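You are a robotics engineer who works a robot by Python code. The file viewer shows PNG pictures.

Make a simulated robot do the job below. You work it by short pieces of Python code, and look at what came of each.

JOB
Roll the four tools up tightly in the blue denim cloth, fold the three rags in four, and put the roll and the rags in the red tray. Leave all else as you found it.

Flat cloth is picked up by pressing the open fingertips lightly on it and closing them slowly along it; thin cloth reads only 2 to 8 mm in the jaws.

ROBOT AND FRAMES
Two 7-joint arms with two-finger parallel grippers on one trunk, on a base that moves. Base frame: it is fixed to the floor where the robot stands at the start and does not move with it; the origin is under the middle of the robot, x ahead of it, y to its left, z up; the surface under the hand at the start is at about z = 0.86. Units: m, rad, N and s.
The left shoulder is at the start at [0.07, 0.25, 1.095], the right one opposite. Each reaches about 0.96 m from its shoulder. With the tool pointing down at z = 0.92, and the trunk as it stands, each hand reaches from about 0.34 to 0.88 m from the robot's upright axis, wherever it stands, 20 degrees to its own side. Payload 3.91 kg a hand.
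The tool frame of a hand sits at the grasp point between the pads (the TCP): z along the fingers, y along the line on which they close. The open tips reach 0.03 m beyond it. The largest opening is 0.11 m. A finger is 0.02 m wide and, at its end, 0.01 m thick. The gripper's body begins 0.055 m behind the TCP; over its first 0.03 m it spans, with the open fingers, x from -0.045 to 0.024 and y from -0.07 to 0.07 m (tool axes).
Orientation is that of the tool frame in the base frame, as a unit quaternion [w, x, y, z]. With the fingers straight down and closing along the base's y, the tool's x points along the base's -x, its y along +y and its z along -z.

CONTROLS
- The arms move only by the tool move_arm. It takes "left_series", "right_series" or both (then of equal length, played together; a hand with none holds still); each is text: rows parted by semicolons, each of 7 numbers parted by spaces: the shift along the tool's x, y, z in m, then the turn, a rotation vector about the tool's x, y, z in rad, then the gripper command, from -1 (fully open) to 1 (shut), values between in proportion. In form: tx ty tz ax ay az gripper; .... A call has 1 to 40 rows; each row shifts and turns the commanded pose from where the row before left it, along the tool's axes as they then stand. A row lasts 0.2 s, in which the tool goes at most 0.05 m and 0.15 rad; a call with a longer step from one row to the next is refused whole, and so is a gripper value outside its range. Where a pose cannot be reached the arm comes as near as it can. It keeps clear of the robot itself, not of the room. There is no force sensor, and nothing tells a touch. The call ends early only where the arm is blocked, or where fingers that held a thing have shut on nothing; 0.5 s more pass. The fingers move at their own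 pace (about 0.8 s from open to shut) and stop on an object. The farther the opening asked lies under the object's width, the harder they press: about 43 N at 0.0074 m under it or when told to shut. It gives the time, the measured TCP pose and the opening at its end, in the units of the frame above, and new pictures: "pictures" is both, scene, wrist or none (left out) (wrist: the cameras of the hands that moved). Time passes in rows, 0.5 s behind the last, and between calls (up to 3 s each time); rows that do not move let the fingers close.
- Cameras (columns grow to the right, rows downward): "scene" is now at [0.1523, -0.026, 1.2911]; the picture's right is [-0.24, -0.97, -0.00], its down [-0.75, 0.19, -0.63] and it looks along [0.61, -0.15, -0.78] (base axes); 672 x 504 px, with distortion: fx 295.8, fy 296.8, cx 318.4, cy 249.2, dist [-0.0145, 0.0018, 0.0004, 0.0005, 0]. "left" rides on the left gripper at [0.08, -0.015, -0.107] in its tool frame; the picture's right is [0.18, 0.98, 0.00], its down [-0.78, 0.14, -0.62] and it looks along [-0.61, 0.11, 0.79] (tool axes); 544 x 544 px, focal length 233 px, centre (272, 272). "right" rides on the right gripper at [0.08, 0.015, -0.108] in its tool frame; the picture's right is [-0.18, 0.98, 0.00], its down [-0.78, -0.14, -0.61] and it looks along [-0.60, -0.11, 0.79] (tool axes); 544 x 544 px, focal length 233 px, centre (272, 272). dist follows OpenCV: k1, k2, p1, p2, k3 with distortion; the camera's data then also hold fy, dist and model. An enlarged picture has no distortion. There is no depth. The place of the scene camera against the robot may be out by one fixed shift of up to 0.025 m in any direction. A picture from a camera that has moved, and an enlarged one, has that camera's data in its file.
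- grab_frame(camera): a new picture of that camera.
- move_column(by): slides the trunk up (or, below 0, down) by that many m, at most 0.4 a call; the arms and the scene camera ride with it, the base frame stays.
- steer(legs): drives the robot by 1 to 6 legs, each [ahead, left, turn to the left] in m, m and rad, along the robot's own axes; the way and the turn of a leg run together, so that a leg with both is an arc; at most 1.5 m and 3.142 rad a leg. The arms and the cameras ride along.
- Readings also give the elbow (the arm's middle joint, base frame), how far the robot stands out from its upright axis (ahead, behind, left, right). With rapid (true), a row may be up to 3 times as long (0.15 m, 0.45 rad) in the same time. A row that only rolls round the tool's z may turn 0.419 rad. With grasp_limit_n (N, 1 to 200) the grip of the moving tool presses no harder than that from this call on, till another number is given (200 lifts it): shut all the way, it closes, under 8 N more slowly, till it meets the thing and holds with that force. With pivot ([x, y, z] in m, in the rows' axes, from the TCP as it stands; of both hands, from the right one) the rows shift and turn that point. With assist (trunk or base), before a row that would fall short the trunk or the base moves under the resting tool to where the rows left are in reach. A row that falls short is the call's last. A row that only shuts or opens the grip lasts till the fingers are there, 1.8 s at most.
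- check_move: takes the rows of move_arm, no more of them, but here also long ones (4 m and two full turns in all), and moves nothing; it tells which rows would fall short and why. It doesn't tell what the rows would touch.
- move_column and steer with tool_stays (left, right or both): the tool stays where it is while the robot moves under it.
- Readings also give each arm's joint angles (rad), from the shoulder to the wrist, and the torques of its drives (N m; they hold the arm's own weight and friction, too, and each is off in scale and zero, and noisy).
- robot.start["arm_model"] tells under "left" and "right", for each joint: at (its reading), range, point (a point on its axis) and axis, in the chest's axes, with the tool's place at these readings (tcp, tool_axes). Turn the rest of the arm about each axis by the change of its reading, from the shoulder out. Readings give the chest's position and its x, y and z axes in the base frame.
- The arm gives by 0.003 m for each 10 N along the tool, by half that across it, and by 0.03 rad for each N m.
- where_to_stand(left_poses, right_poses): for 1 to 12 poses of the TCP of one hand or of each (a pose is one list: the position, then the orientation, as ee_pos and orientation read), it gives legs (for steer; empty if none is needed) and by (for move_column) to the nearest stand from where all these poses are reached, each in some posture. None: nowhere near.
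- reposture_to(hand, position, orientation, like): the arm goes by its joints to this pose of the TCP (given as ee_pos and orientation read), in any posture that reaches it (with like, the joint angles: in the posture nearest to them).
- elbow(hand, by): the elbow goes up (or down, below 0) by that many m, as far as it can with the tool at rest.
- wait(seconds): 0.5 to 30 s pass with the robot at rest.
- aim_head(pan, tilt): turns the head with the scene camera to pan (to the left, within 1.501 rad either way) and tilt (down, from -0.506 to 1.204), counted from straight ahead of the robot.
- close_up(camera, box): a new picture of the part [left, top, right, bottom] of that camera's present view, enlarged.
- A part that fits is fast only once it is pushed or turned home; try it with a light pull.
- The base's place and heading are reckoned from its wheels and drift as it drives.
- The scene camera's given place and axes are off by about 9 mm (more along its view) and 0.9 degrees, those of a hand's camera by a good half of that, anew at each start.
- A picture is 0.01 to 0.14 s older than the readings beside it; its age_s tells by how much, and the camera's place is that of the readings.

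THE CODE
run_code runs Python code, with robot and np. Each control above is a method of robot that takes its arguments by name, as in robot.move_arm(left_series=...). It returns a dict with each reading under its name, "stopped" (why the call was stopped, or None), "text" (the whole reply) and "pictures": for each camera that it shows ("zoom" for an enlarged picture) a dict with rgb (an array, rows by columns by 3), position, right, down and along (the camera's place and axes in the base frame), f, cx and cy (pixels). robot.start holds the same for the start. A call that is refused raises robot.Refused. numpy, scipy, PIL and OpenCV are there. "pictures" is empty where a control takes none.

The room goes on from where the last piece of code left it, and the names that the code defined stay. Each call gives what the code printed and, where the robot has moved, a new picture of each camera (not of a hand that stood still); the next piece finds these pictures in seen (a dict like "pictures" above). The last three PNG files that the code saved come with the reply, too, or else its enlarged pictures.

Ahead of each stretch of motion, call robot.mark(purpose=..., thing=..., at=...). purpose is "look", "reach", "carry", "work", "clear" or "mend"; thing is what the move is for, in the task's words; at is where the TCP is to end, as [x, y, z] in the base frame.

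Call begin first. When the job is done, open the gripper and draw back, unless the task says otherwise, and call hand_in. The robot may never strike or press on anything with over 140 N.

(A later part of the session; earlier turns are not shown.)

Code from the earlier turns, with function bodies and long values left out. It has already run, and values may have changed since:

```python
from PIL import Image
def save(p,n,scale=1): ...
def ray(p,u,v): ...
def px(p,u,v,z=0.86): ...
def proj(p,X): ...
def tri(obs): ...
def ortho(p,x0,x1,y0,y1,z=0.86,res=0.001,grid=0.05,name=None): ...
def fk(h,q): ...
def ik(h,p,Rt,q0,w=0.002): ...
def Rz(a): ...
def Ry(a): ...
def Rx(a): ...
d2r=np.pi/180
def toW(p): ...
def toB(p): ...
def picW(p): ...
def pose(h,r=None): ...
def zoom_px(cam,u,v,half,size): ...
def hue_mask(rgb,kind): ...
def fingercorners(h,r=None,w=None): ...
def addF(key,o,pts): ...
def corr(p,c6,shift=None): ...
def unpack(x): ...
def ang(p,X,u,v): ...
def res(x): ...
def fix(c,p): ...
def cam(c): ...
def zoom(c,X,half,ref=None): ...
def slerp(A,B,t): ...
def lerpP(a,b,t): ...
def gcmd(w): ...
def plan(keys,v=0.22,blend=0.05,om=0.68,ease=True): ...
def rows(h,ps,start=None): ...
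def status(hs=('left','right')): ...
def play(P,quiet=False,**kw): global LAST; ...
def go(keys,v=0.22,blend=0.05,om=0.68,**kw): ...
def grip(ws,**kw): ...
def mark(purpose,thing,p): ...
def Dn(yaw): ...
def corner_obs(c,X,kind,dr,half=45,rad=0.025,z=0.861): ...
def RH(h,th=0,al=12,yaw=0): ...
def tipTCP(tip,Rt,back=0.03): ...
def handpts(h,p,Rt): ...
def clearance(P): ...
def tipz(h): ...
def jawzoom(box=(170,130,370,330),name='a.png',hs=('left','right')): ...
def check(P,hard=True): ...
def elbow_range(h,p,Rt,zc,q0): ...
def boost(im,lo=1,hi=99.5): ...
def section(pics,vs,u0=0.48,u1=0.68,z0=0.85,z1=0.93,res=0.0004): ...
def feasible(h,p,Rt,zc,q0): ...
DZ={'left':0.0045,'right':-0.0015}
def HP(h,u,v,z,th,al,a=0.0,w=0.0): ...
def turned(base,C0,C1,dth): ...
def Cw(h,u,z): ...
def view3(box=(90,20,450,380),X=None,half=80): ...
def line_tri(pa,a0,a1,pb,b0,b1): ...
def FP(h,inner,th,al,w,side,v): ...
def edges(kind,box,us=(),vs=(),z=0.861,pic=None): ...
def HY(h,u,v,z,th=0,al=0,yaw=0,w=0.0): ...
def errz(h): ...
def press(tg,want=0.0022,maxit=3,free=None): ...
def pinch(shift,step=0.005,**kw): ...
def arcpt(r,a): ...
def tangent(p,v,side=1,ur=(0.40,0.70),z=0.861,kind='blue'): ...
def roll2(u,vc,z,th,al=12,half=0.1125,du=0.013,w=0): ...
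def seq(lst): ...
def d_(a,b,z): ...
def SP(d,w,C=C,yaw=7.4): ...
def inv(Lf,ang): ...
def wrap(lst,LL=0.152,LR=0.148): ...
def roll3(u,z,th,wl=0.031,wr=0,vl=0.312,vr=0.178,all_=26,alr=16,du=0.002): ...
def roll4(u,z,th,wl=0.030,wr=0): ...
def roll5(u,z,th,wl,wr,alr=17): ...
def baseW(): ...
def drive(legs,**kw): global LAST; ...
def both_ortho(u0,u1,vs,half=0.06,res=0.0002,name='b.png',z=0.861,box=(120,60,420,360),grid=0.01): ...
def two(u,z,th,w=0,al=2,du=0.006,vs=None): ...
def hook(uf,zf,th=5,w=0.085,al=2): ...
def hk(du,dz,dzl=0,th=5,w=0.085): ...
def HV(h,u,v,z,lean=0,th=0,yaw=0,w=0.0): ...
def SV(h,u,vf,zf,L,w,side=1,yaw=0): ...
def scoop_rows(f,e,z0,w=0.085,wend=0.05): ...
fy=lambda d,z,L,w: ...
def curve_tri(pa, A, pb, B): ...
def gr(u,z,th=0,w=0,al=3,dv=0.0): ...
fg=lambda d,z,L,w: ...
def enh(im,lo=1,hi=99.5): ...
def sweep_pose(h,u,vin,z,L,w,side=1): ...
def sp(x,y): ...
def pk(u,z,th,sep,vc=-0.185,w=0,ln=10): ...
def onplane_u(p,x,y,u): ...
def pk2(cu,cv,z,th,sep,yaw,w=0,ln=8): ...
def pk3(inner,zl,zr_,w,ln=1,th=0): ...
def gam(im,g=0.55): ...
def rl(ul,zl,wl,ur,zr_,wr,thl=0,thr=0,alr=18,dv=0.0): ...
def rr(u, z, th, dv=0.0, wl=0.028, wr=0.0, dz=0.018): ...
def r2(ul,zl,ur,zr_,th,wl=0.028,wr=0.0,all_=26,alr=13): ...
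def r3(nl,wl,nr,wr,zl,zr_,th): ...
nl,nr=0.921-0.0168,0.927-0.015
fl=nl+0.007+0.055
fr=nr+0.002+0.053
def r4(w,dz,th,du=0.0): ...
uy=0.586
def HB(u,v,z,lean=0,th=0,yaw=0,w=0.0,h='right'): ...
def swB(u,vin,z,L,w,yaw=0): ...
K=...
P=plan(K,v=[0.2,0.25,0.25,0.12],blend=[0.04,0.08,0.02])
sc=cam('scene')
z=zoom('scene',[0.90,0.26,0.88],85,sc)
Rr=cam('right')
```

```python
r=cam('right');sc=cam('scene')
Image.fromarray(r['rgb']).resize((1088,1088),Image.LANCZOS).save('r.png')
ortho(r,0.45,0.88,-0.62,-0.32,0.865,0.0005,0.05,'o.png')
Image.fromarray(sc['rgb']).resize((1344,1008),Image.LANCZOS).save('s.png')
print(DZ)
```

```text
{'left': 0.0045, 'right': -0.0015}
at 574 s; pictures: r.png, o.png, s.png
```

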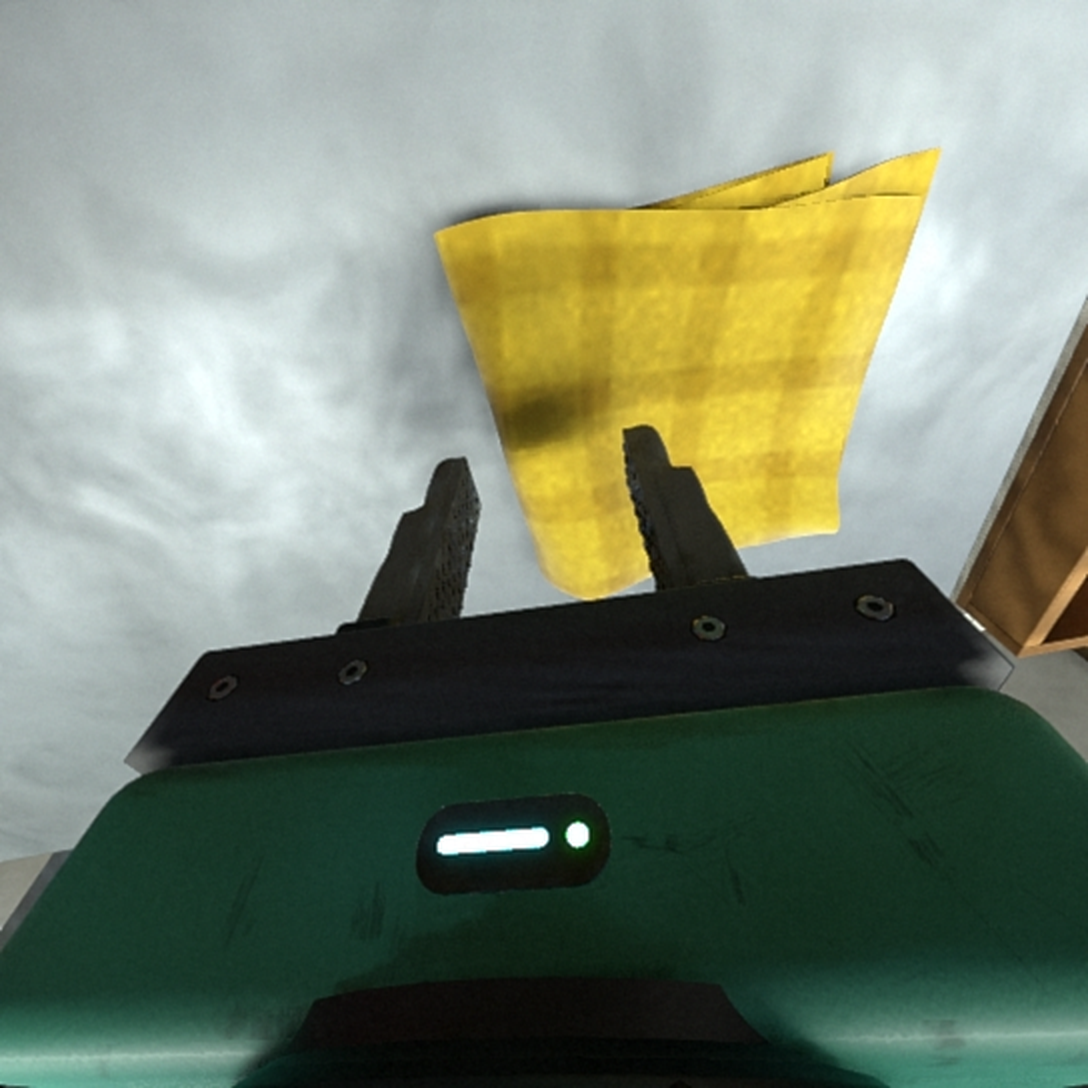

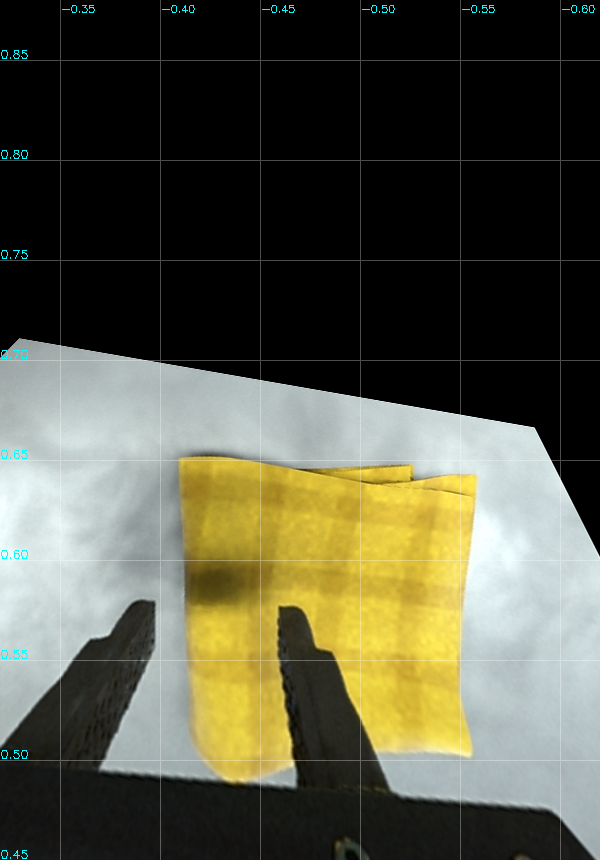

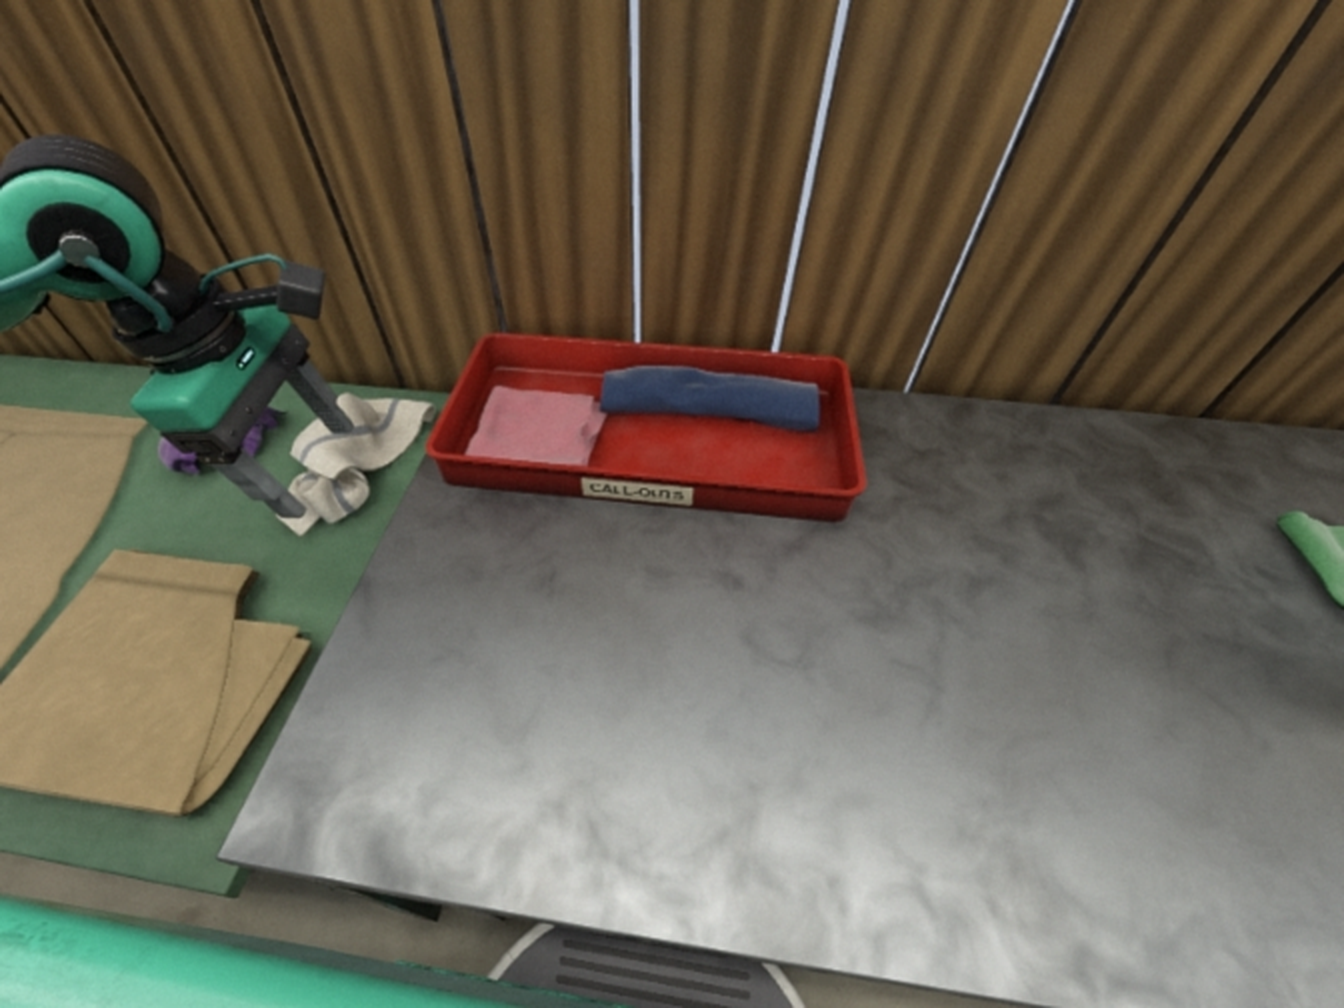

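```python
uy=0.578;viny=-0.453
k=swB(uy,viny,0.860,4.5,0.05)
mark('reach','folded yellow rag',k[0])
r=go({'right':[swB(uy,viny,0.875,4.5,0.05),k]},v=[0.08,0.04],blend=0.008)
print(errz('right'),tipz('right'))
Z=jawzoom((150,130,390,370),'a.png',('right',))
```

```text
rows 5 t 575.3
right p [ 0.5783 -0.425   0.8921] err mm [0.3 0.7 1.7] rot [-0.006  0.    -0.002] w 0.0486 q [ 1.54  1.62 -1.82  1.64 -1.68  1.29  0.05] tq [ 8.7  1.5  7.4  1.1  0.3  0.2 -0.1]
0.0017310025948102936 [ 0.5783 -0.4275  0.8622]
at 575 s; pictures: scene, right, a.png
```

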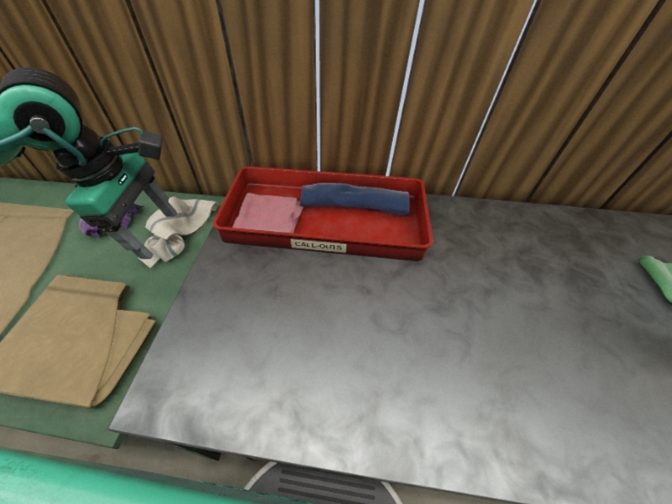

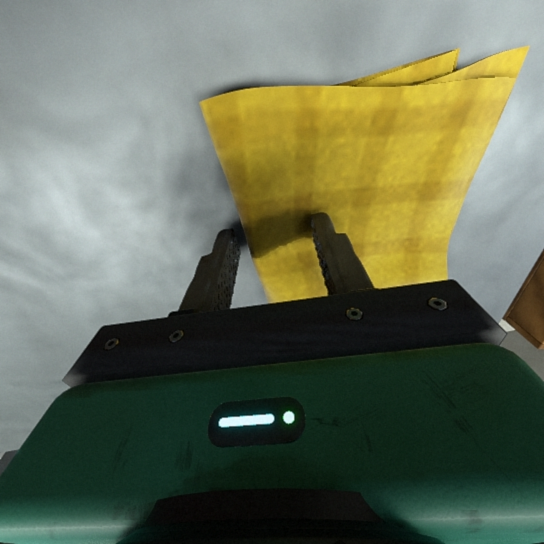

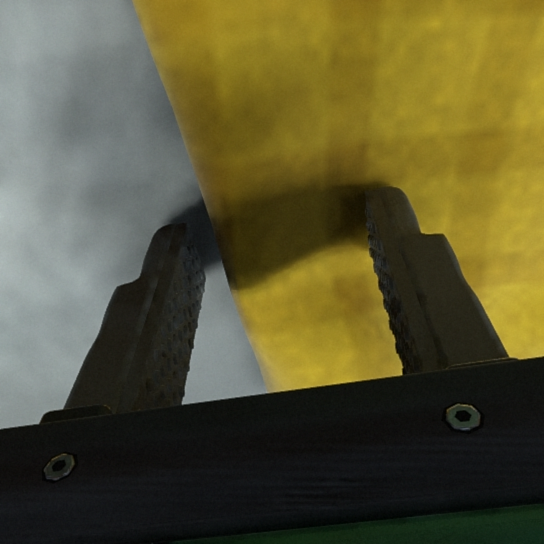

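```python
ws=[0.050,0.044,0.038,0.032,0.026,0.020,0.012,0.0,0.0]
zs=[0.859,0.859,0.859,0.859,0.8595,0.860,0.861,0.862,0.862]
P={'right':[swB(uy,viny,z,4.5,w) for w,z in zip(ws,zs)]}
# inner finger keeps its place when the jaws stop on the cloth
for i in (-1,-2):
    kk=swB(uy,viny,zs[i],4.5,0.008);P['right'][i]=(kk[0],kk[1],0.0)
mark('reach','folded yellow rag',P['right'][-1][0])
r=play(P)
print(errz('right'),tipz('right'))
Z=jawzoom((150,130,390,370),'a.png',('right',))
```

```text
rows 9 t 577.2
right p [ 0.5786 -0.4455  0.8938] err mm [0.6 1.2 3.1] rot [-0.001  0.004 -0.002] w 0.0059 q [ 1.53  1.61 -1.81  1.57 -1.65  1.29 -0.01] tq [ 7.9  2.1  6.3  0.7  0.3  0.4 -0.1]
0.0030786436050950217 [ 0.5785 -0.4479  0.8639]
at 577 s; pictures: scene, right, a.png
```

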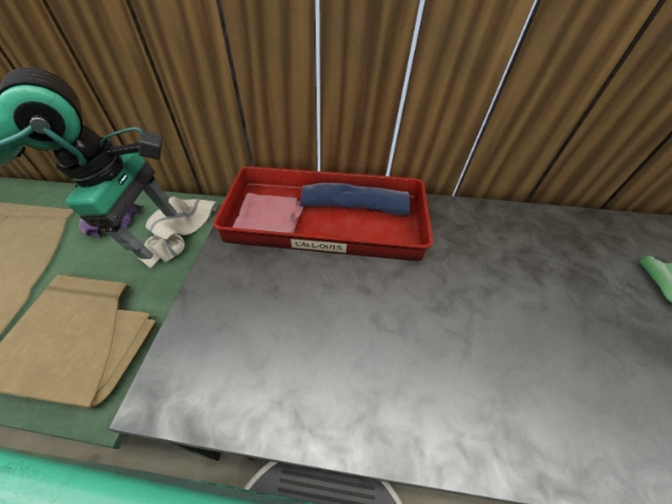

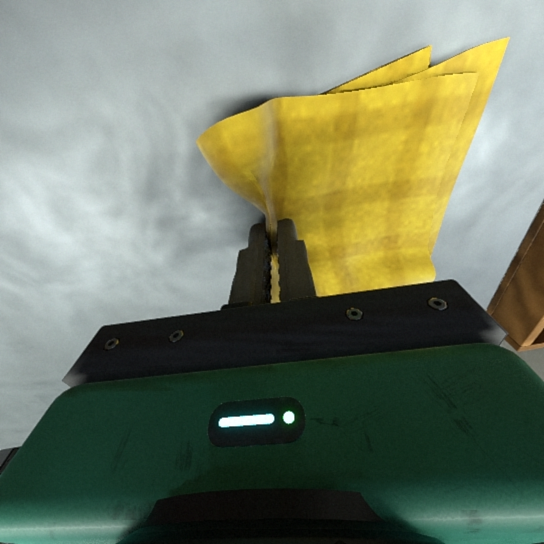

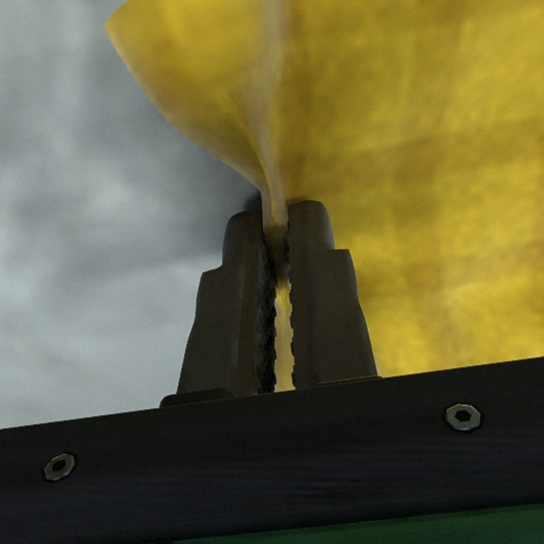

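```python
k=HB(uy,-0.455,0.955,0,0,0,0.0)
mark('carry','folded yellow rag',k[0])
r=go({'right':[HB(uy,-0.452,0.89,3,0,0,0.0),k]},v=[0.08,0.14],blend=0.015)
print(errz('right'),tipz('right'))
Z=jawzoom((120,60,420,360),'a.png',('right',))
```

```text
rows 6 t 579.1
right p [ 0.5778 -0.4536  0.9855] err mm [-0.2  1.4  2. ] rot [-0.004 -0.006 -0.002] w 0.0034 q [ 1.61  1.65 -1.64  1.55 -1.58  1.53 -0.09] tq [ 9.  -0.6  8.   1.   0.4  0.4 -0.1]
0.002000000000000224 [ 0.578  -0.4538  0.9555]
at 579 s; pictures: scene, right, a.png
```

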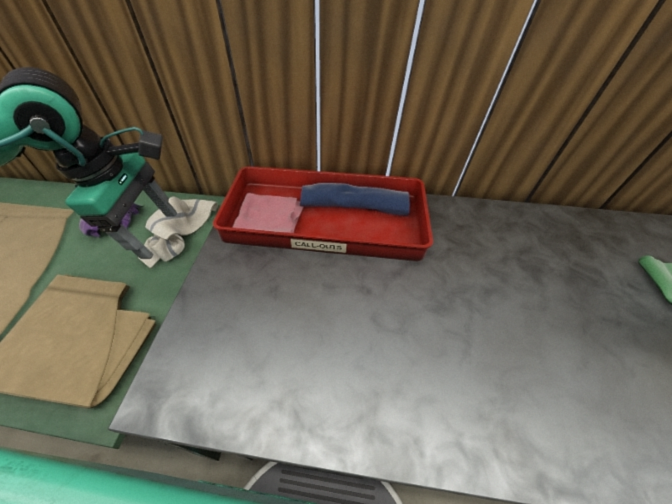

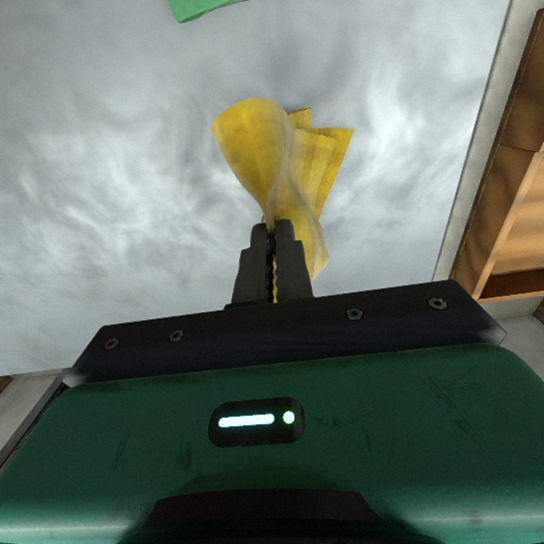

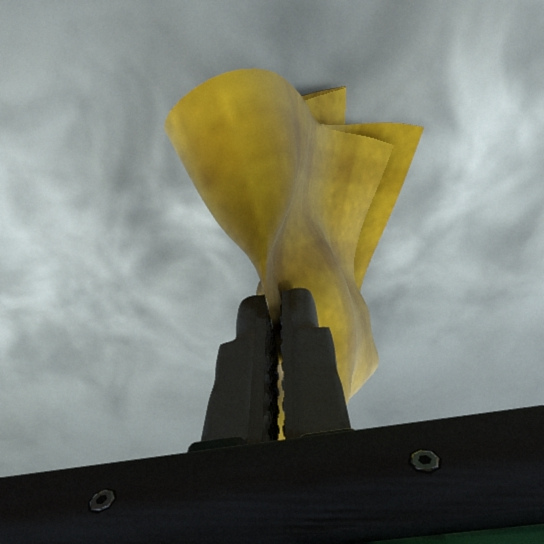

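```python
ut=0.832
keys=[HB(0.585,-0.45,1.03),HB(0.66,-0.22,1.075),HB(0.78,0.12,1.075),HB(ut,0.255,1.05)]
lay=[HB(ut,0.262,1.0),HB(ut,0.29,0.96),HB(ut,0.33,0.915,3),HB(ut,0.36,0.88,5)]
P=plan({'right':keys+lay},v=0.22,blend=0.06)
print(check(P)); print(clearance(P))
print(robot.start['arm_model']['right'])
sc=cam('scene');z=zoom('scene',[0.87,0.33,0.87],125,sc)
ortho(z,0.70,1.03,0.05,0.62,0.867,0.0006,0.05,'o.png')
```

```text
True
0.215
{'at': [1.98915, 1.22278, -1.73678, 2.01586, -1.34059, 1.7174, -2.34782], 'range': [[-1.15192, 2.96706], [-0.40143, 2.56563], [-2.56563, 2.56563], [0.03491, 2.51327], [-2.86234, 2.86234], [-2.00713, 2.00713], [-3.00197, 3.00197]], 'point': [[0.0659, -0.173, 0.0008], [0.0659, -0.2486, 0.0009], [0.1033, -0.3614, 0.0178], [0.2087, -0.6178, 0.0618], [0.3039, -0.548, 0.0836], [0.4776, -0.3698, 0.1203], [0.4776, -0.3698, 0.0653]], 'axis': [[0.0, -1.0, 0.0013], [0.4096, -0.0012, -0.9123], [0.3111, -0.9399, 0.1409], [-0.2623, 0.0576, 0.9633], [0.6906, 0.7084, 0.1458], [-0.7161, 0.698, 0.0001], [-0.0003, -0.0001, -1.0]], 'slides': [False, False, False, False, False, False, False], 'tcp': [0.4776, -0.3698, -0.0697], 'tool_axes': [[-1.0, -0.0045, 0.0003], [-0.0045, 1.0, -0.0001], [-0.0003, -0.0001, -1.0]]}
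at 579 s; pictures: scene, o.png
```

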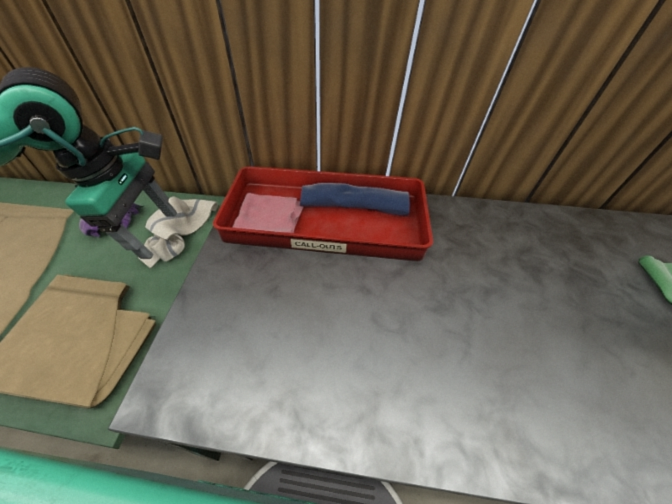

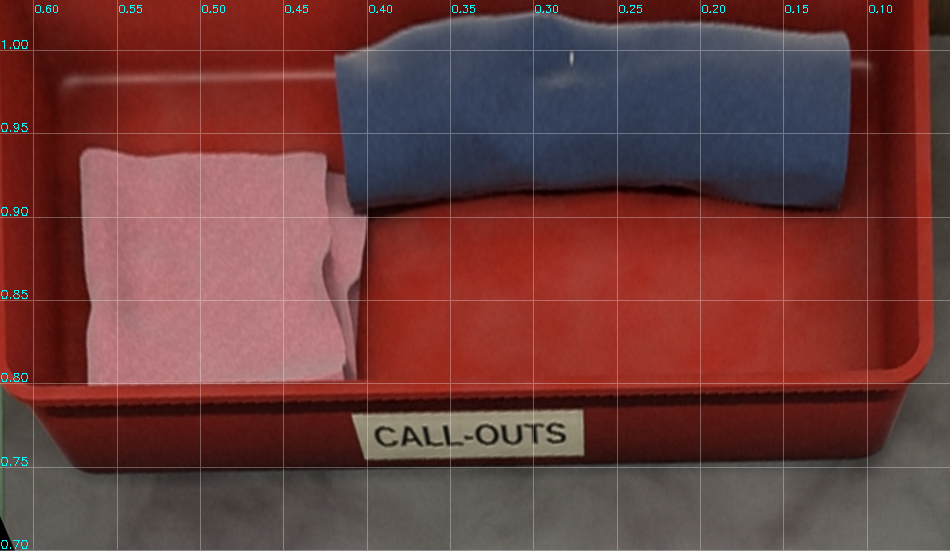

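```python
keys=[HB(0.585,-0.45,1.03),HB(0.66,-0.22,1.075),HB(0.80,0.14,1.075),HB(ut,0.255,1.035)]
mark('carry','folded yellow rag',keys[-1][0])
r=go({'right':keys},v=[0.16,0.22,0.22,0.16],blend=[0.05,0.1,0.06])
sc=cam('scene');z=zoom('scene',[0.84,0.27,0.95],90,sc)
Image.fromarray(z['rgb']).save('z.png')
Z=jawzoom((120,60,420,360),'a.png',('right',))
```

```text
rows 22 t 584.0
right p [0.8318 0.2585 1.0624] err mm [-0.2  3.5 -1.1] rot [-0.008 -0.003 -0.004] w 0.0034 q [ 1.67  0.17 -1.55  1.19 -1.51  1.64  1.02] tq [29.1  2.   7.2  0.3  0.3  0.3 -0. ]
at 585 s; pictures: scene, right, z.png, a.png
```

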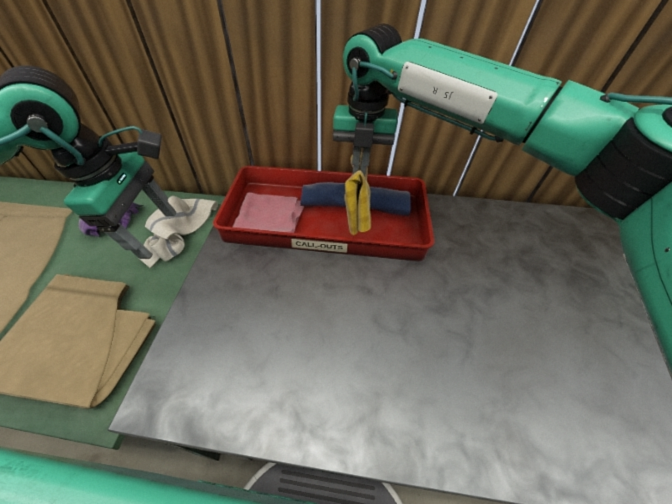

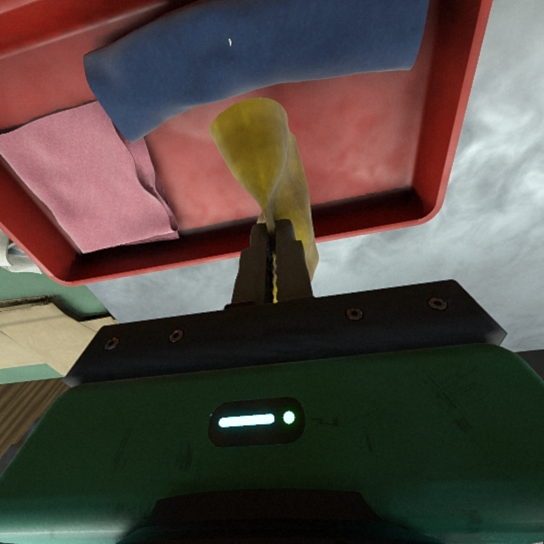

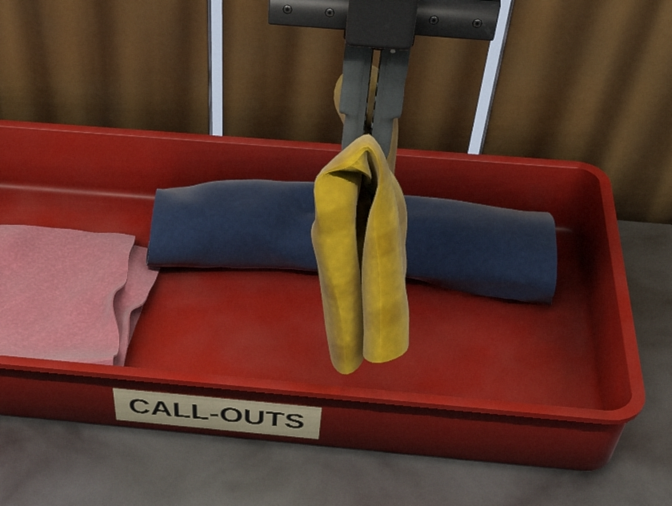

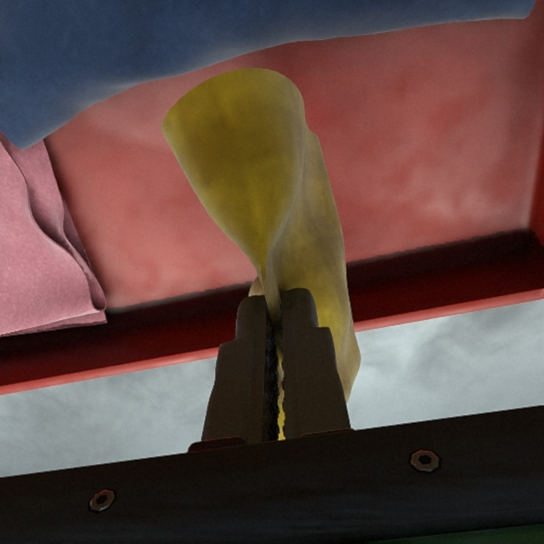

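```python
l=cam('left');rr=cam('right')
Image.fromarray(np.hstack([l['rgb'],rr['rgb']])).save('a.png')
ortho(rr,0.70,1.0,0.05,0.6,0.867,0.0006,0.05,'o.png')
print(l['position'],l['along'])
```

```text
[0.597  0.5224 1.2031] [-0.038   0.4524 -0.8911]
at 585 s; pictures: a.png, o.png
```

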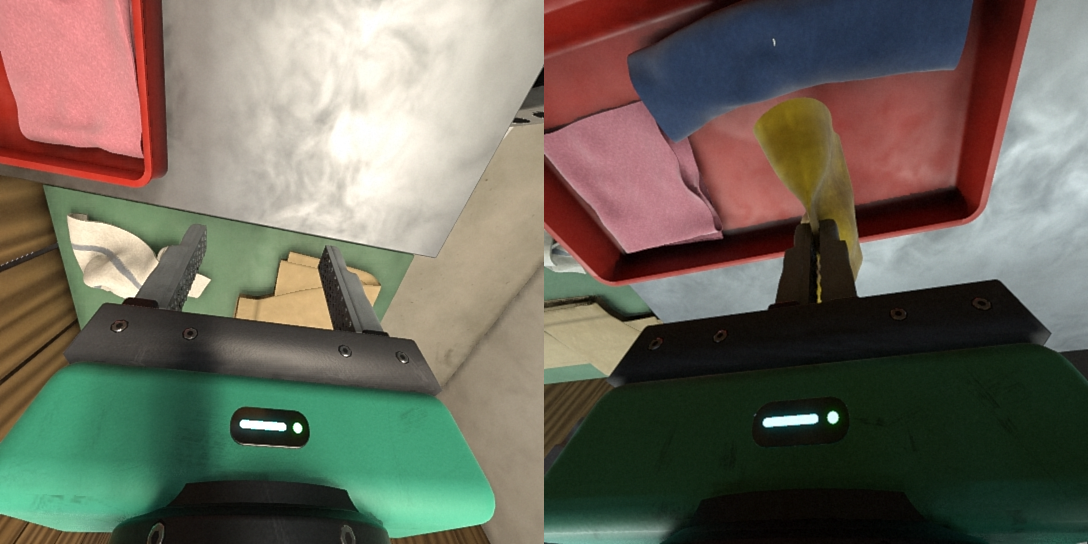

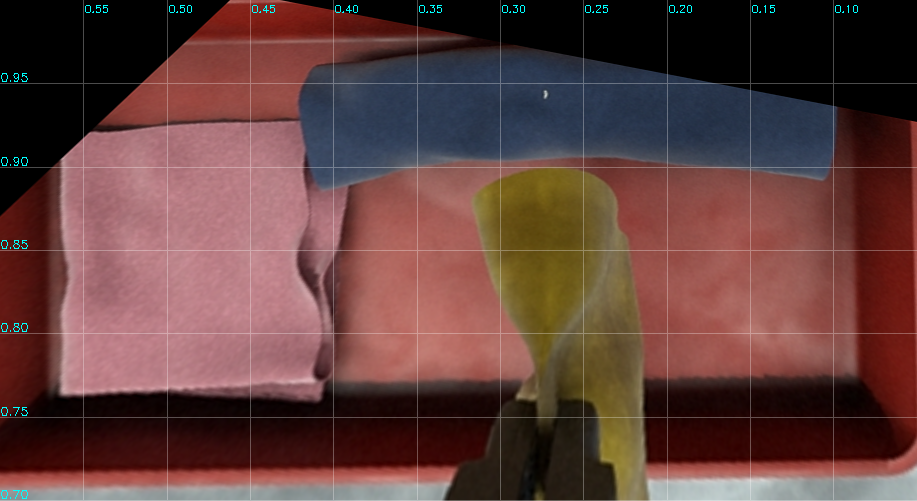

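```python
print(onplane_u(z,345,372,0.765),onplane_u(z,385,362,0.765),onplane_u(z,365,135,0.765))
ut=0.836
lay=[HB(ut,0.248,0.995),HB(ut,0.275,0.968),HB(ut,0.305,0.942,2)]
mark('carry','folded yellow rag',HB(ut,0.36,0.878,5)[0])
r=go({'right':lay},v=[0.10,0.08,0.08],blend=0.012)
sc=cam('scene');z=zoom('scene',[0.83,0.29,0.92],80,sc)
Image.fromarray(z['rgb']).save('z.png')
Z=jawzoom((120,60,420,360),'a.png',('right',))
```

```text
[0.765  0.258  0.9224] [0.765  0.2353 0.9345] [0.765  0.2626 1.0901]
rows 8 t 587.5
right p [0.8354 0.3069 0.9691] err mm [-0.6  0.9 -1.4] rot [-0.004 -0.005 -0.004] w 0.0034 q [ 1.55  0.04 -1.62  1.06 -1.59  1.54  1.03] tq [29.2  0.2  6.5  0.9  0.3  0.4  0.1]
at 587 s; pictures: scene, right, z.png, a.png
```

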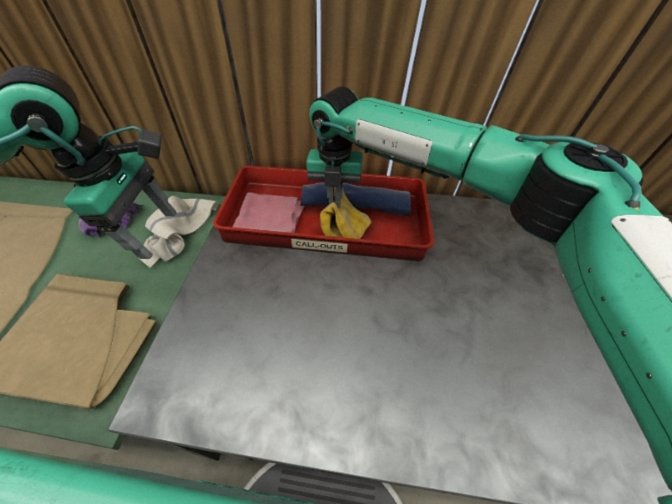

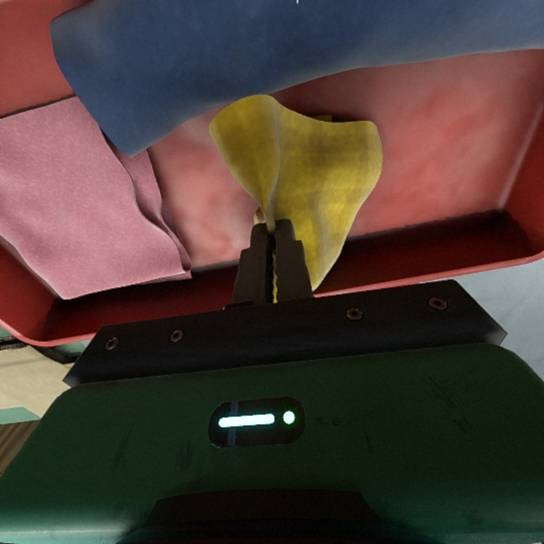

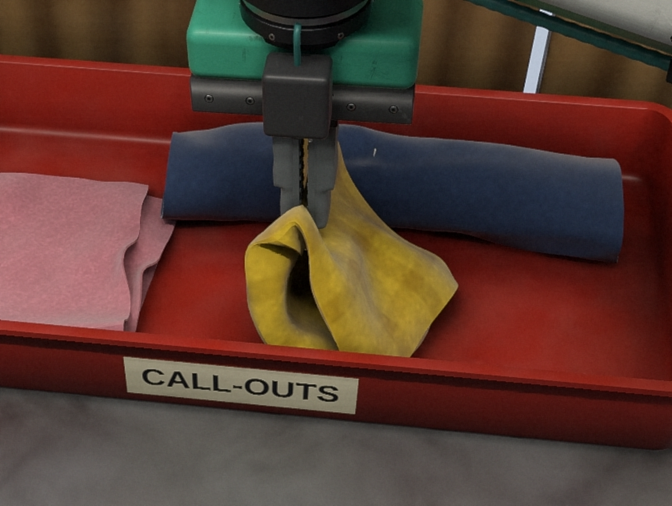

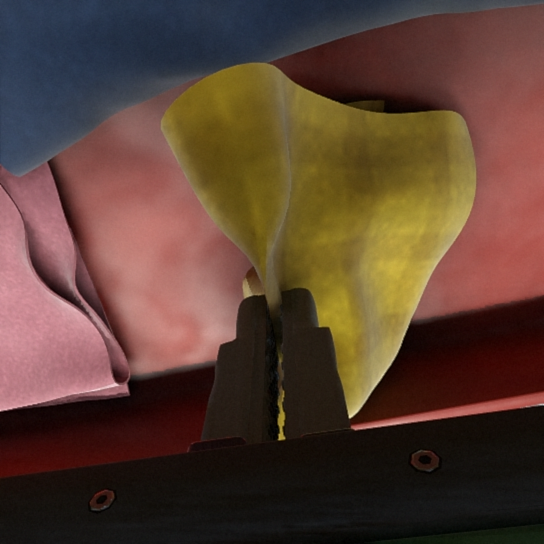

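```python
z=zoom('scene',[0.84,0.255,0.89],40,sc)
Image.fromarray(gam(z['rgb'],0.7)).save('z.png')
rr=cam('right')
z2=fix('right',robot.close_up(camera='right',box=[270,80,410,220])['pictures']['zoom'])
Image.fromarray(gam(z2['rgb'],0.7)).save('a.png')
ortho(rr,0.72,0.95,0.15,0.45,0.875,0.0004,0.05,'o.png')
```

```text
at 587 s; pictures: z.png, a.png, o.png
```

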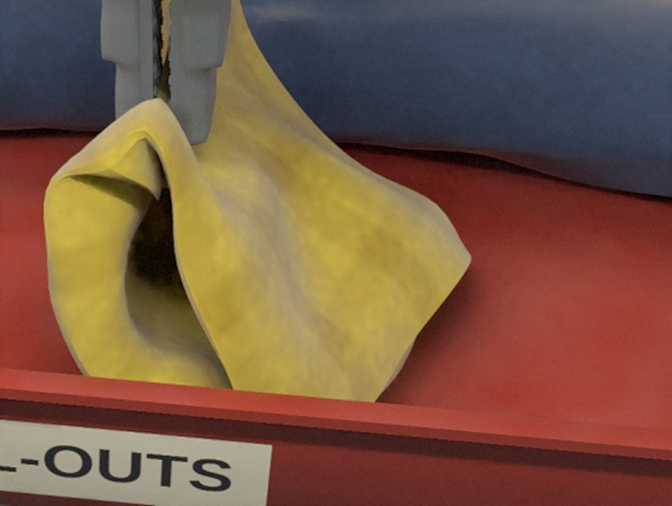

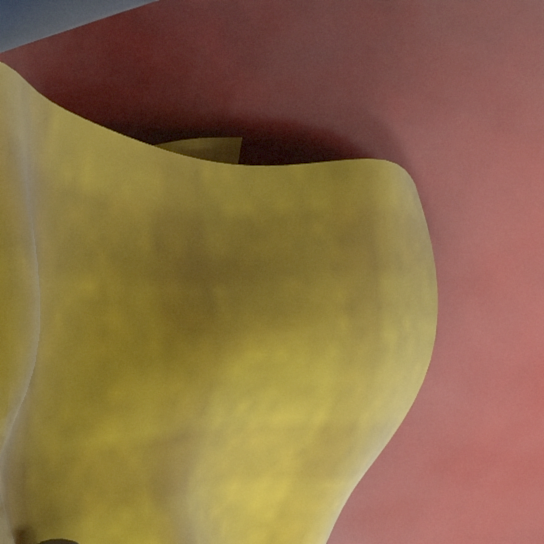

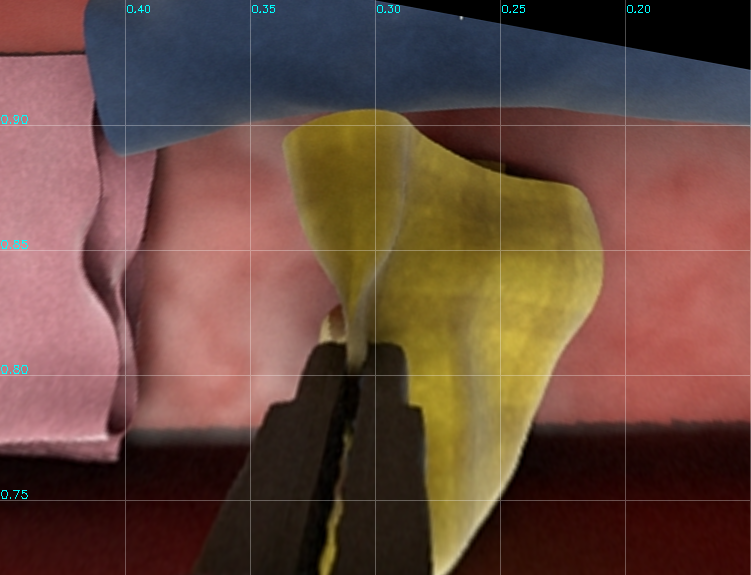

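```python
r=go({'right':[HB(ut,0.335,0.938,3),HB(ut,0.358,0.922,4)]},v=0.07,blend=0.012)
sc=cam('scene');z=zoom('scene',[0.83,0.31,0.90],60,sc)
Image.fromarray(gam(z['rgb'],0.8)).save('z.png')
rr=cam('right')
ortho(rr,0.72,0.95,0.15,0.48,0.875,0.0004,0.05,'o.png')
```

```text
rows 6 t 589.0
right p [0.8362 0.3609 0.9491] err mm [ 0.2  0.8 -1.3] rot [-0.     0.001  0.004] w 0.0034 q [ 1.53 -0.13 -1.64  0.87 -1.6   1.55  0.99] tq [29.1  0.   5.2  1.1  0.3  0.2 -0.1]
at 589 s; pictures: scene, right, z.png, o.png
```

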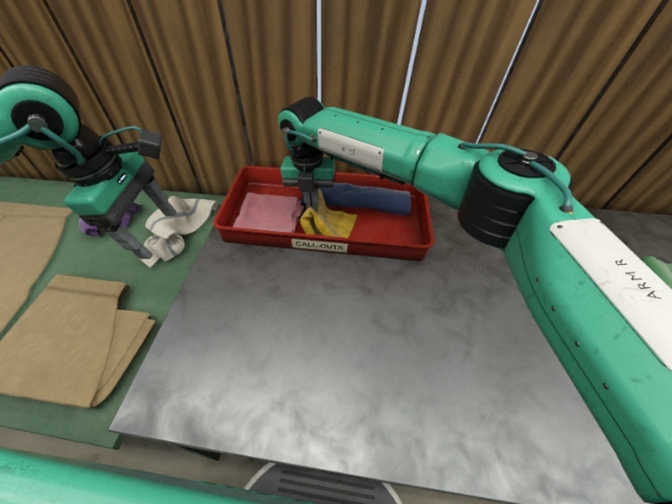

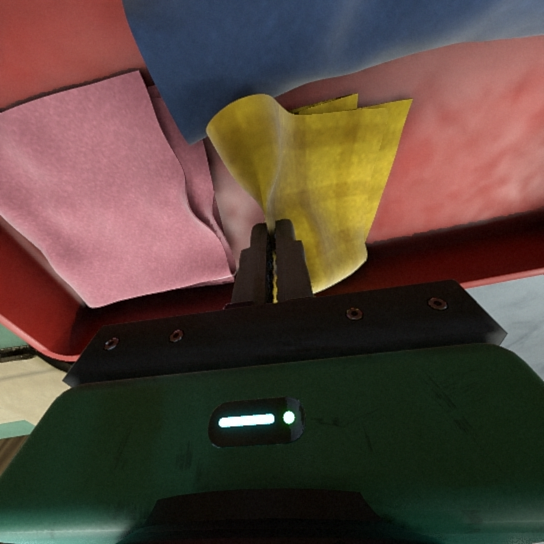

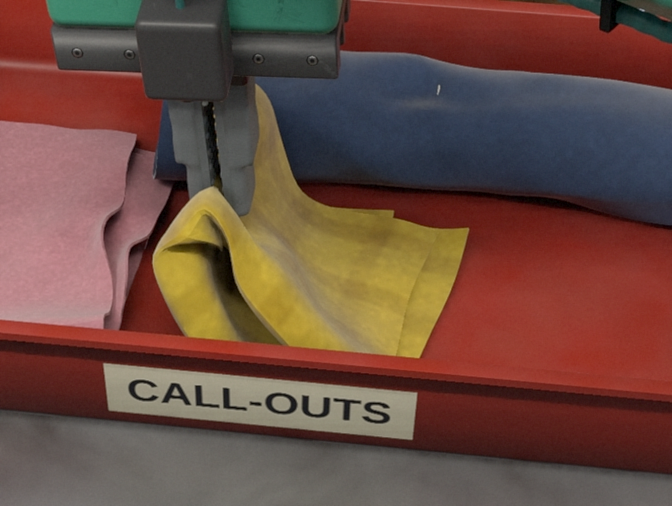

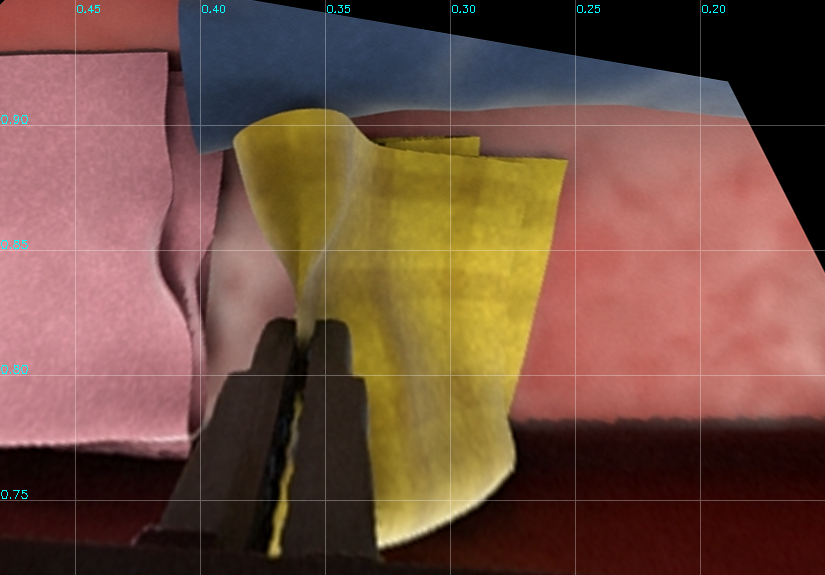

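```python
r=go({'right':[HB(0.834,0.363,0.90,5),HB(0.833,0.364,0.879,5)]},v=0.05,blend=0.008)
print(errz('right'),tipz('right'))
sc=cam('scene');z=zoom('scene',[0.83,0.33,0.89],60,sc)
Image.fromarray(gam(z['rgb'],0.8)).save('z.png')
rr=cam('right')
ortho(rr,0.72,0.95,0.2,0.48,0.875,0.0004,0.05,'o.png')
```

```text
rows 6 t 590.9
right p [0.8331 0.3678 0.9067] err mm [ 0.1  1.2 -0.7] rot [-0.001  0.001  0.002] w 0.0034 q [ 1.47 -0.16 -1.68  0.81 -1.63  1.51  0.98] tq [27.6 -0.6  4.2  1.1  0.1  0.3  0. ]
-0.0006858409427522583 [0.8331 0.3652 0.8768]
at 591 s; pictures: scene, right, z.png, o.png
```

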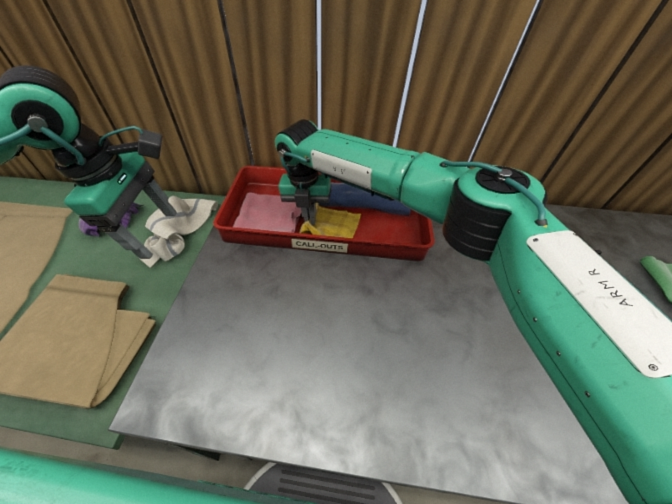

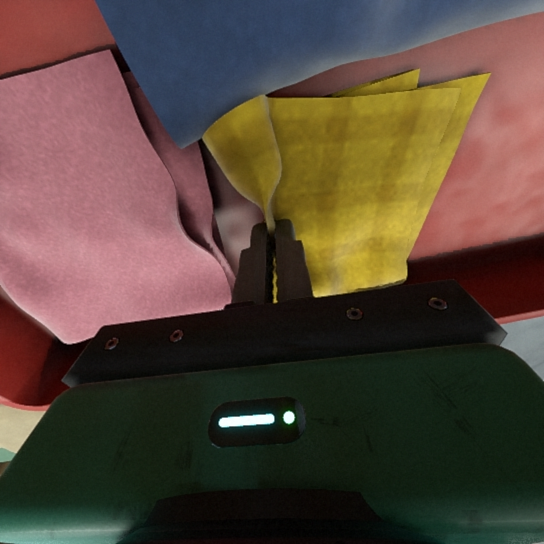

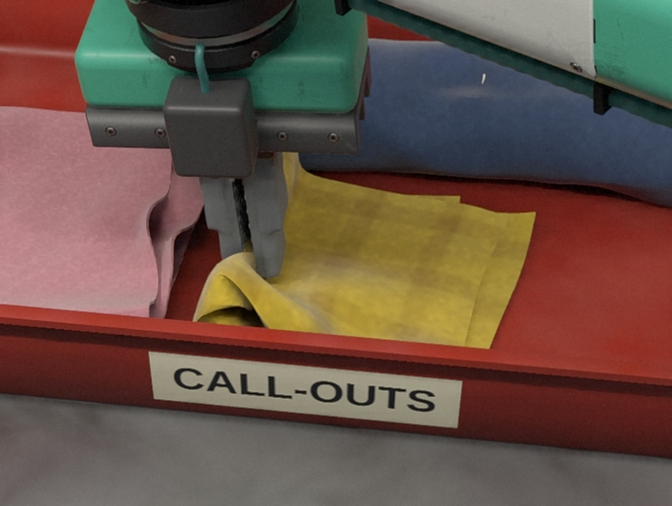

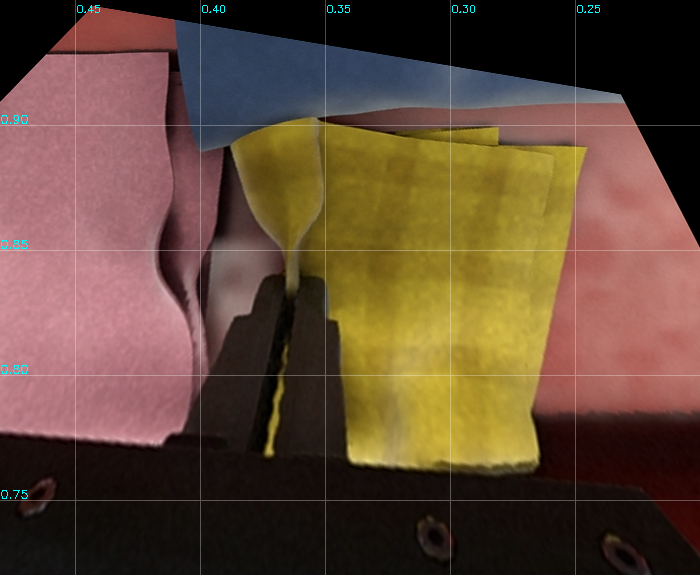

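```python
vi=0.3625
P={'right':[swB(0.833,vi,z_,5,w) for z_,w in [(0.879,0.010),(0.880,0.018),(0.881,0.026),(0.882,0.034),(0.884,0.038)]]}
k=swB(0.825,vi-0.004,0.97,4,0.042)
mark('clear','folded yellow rag',k[0])
play(P,quiet=True)
r=go({'right':[swB(0.833,vi,0.91,5,0.04),k]},v=[0.07,0.14],blend=0.012)
sc=cam('scene');z=zoom('scene',[0.83,0.33,0.89],60,sc)
Image.fromarray(gam(z['rgb'],0.8)).save('z.png')
rr=cam('right')
ortho(rr,0.72,0.95,0.15,0.48,0.872,0.0004,0.05,'o.png')
```

```text
rows 6 t 593.9
right p [0.8246 0.3834 0.9988] err mm [-0.4  1.8 -1.1] rot [-0.009 -0.002  0.004] w 0.0405 q [ 1.59 -0.17 -1.61  0.86 -1.57  1.61  1.02] tq [28.6  0.5  5.2  0.7  0.3  0.4 -0. ]
at 594 s; pictures: scene, right, z.png, o.png
```

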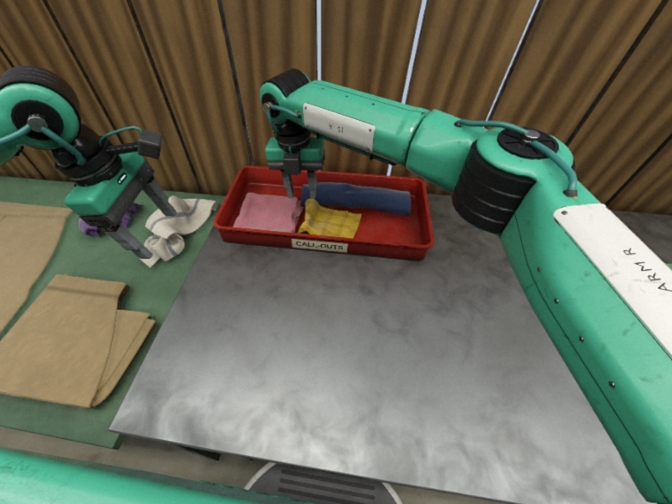

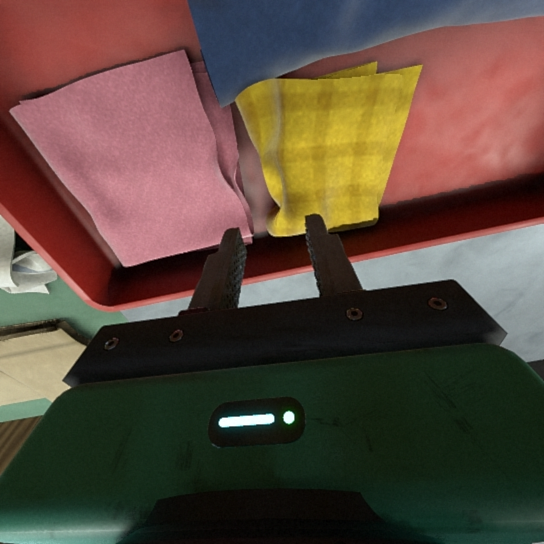

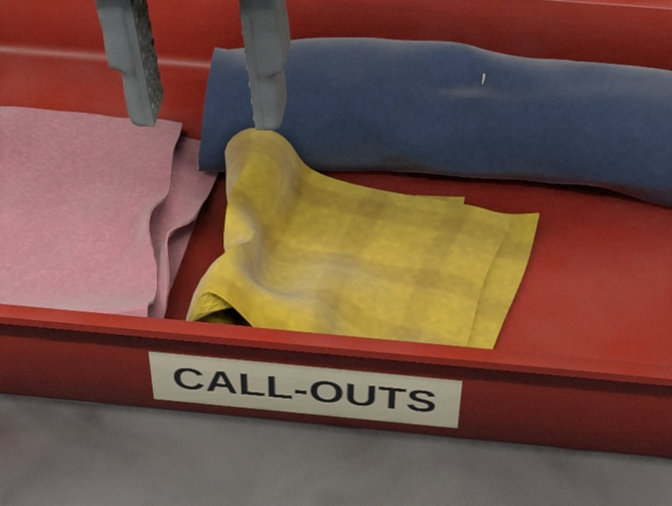

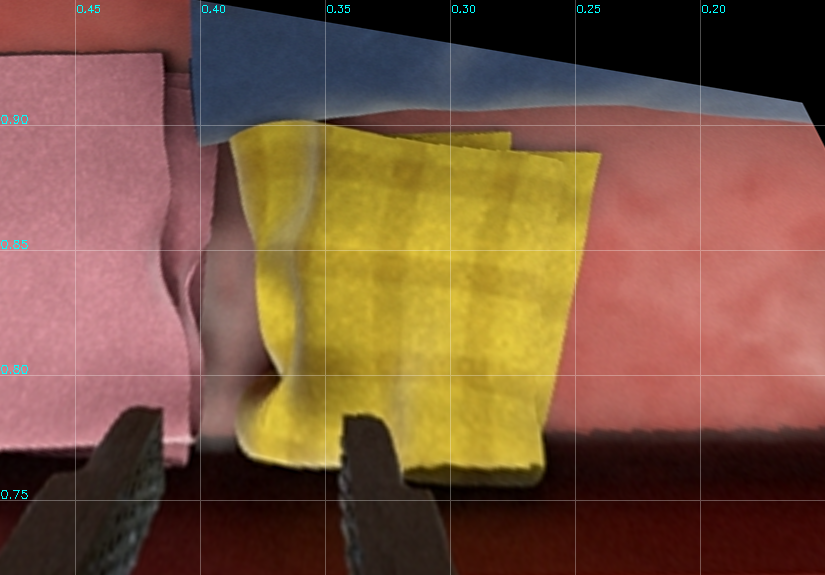

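```python
z=zoom('scene',[0.83,0.36,0.885],30,sc)
Image.fromarray(gam(z['rgb'],0.8)).save('z.png')
z2=fix('right',robot.close_up(camera='right',box=[190,55,390,255])['pictures']['zoom'])
Image.fromarray(gam(z2['rgb'],0.9)).save('a.png')
l=cam('left');Image.fromarray(l['rgb']).save('l.png')
```

```text
at 594 s; pictures: z.png, a.png, l.png
```

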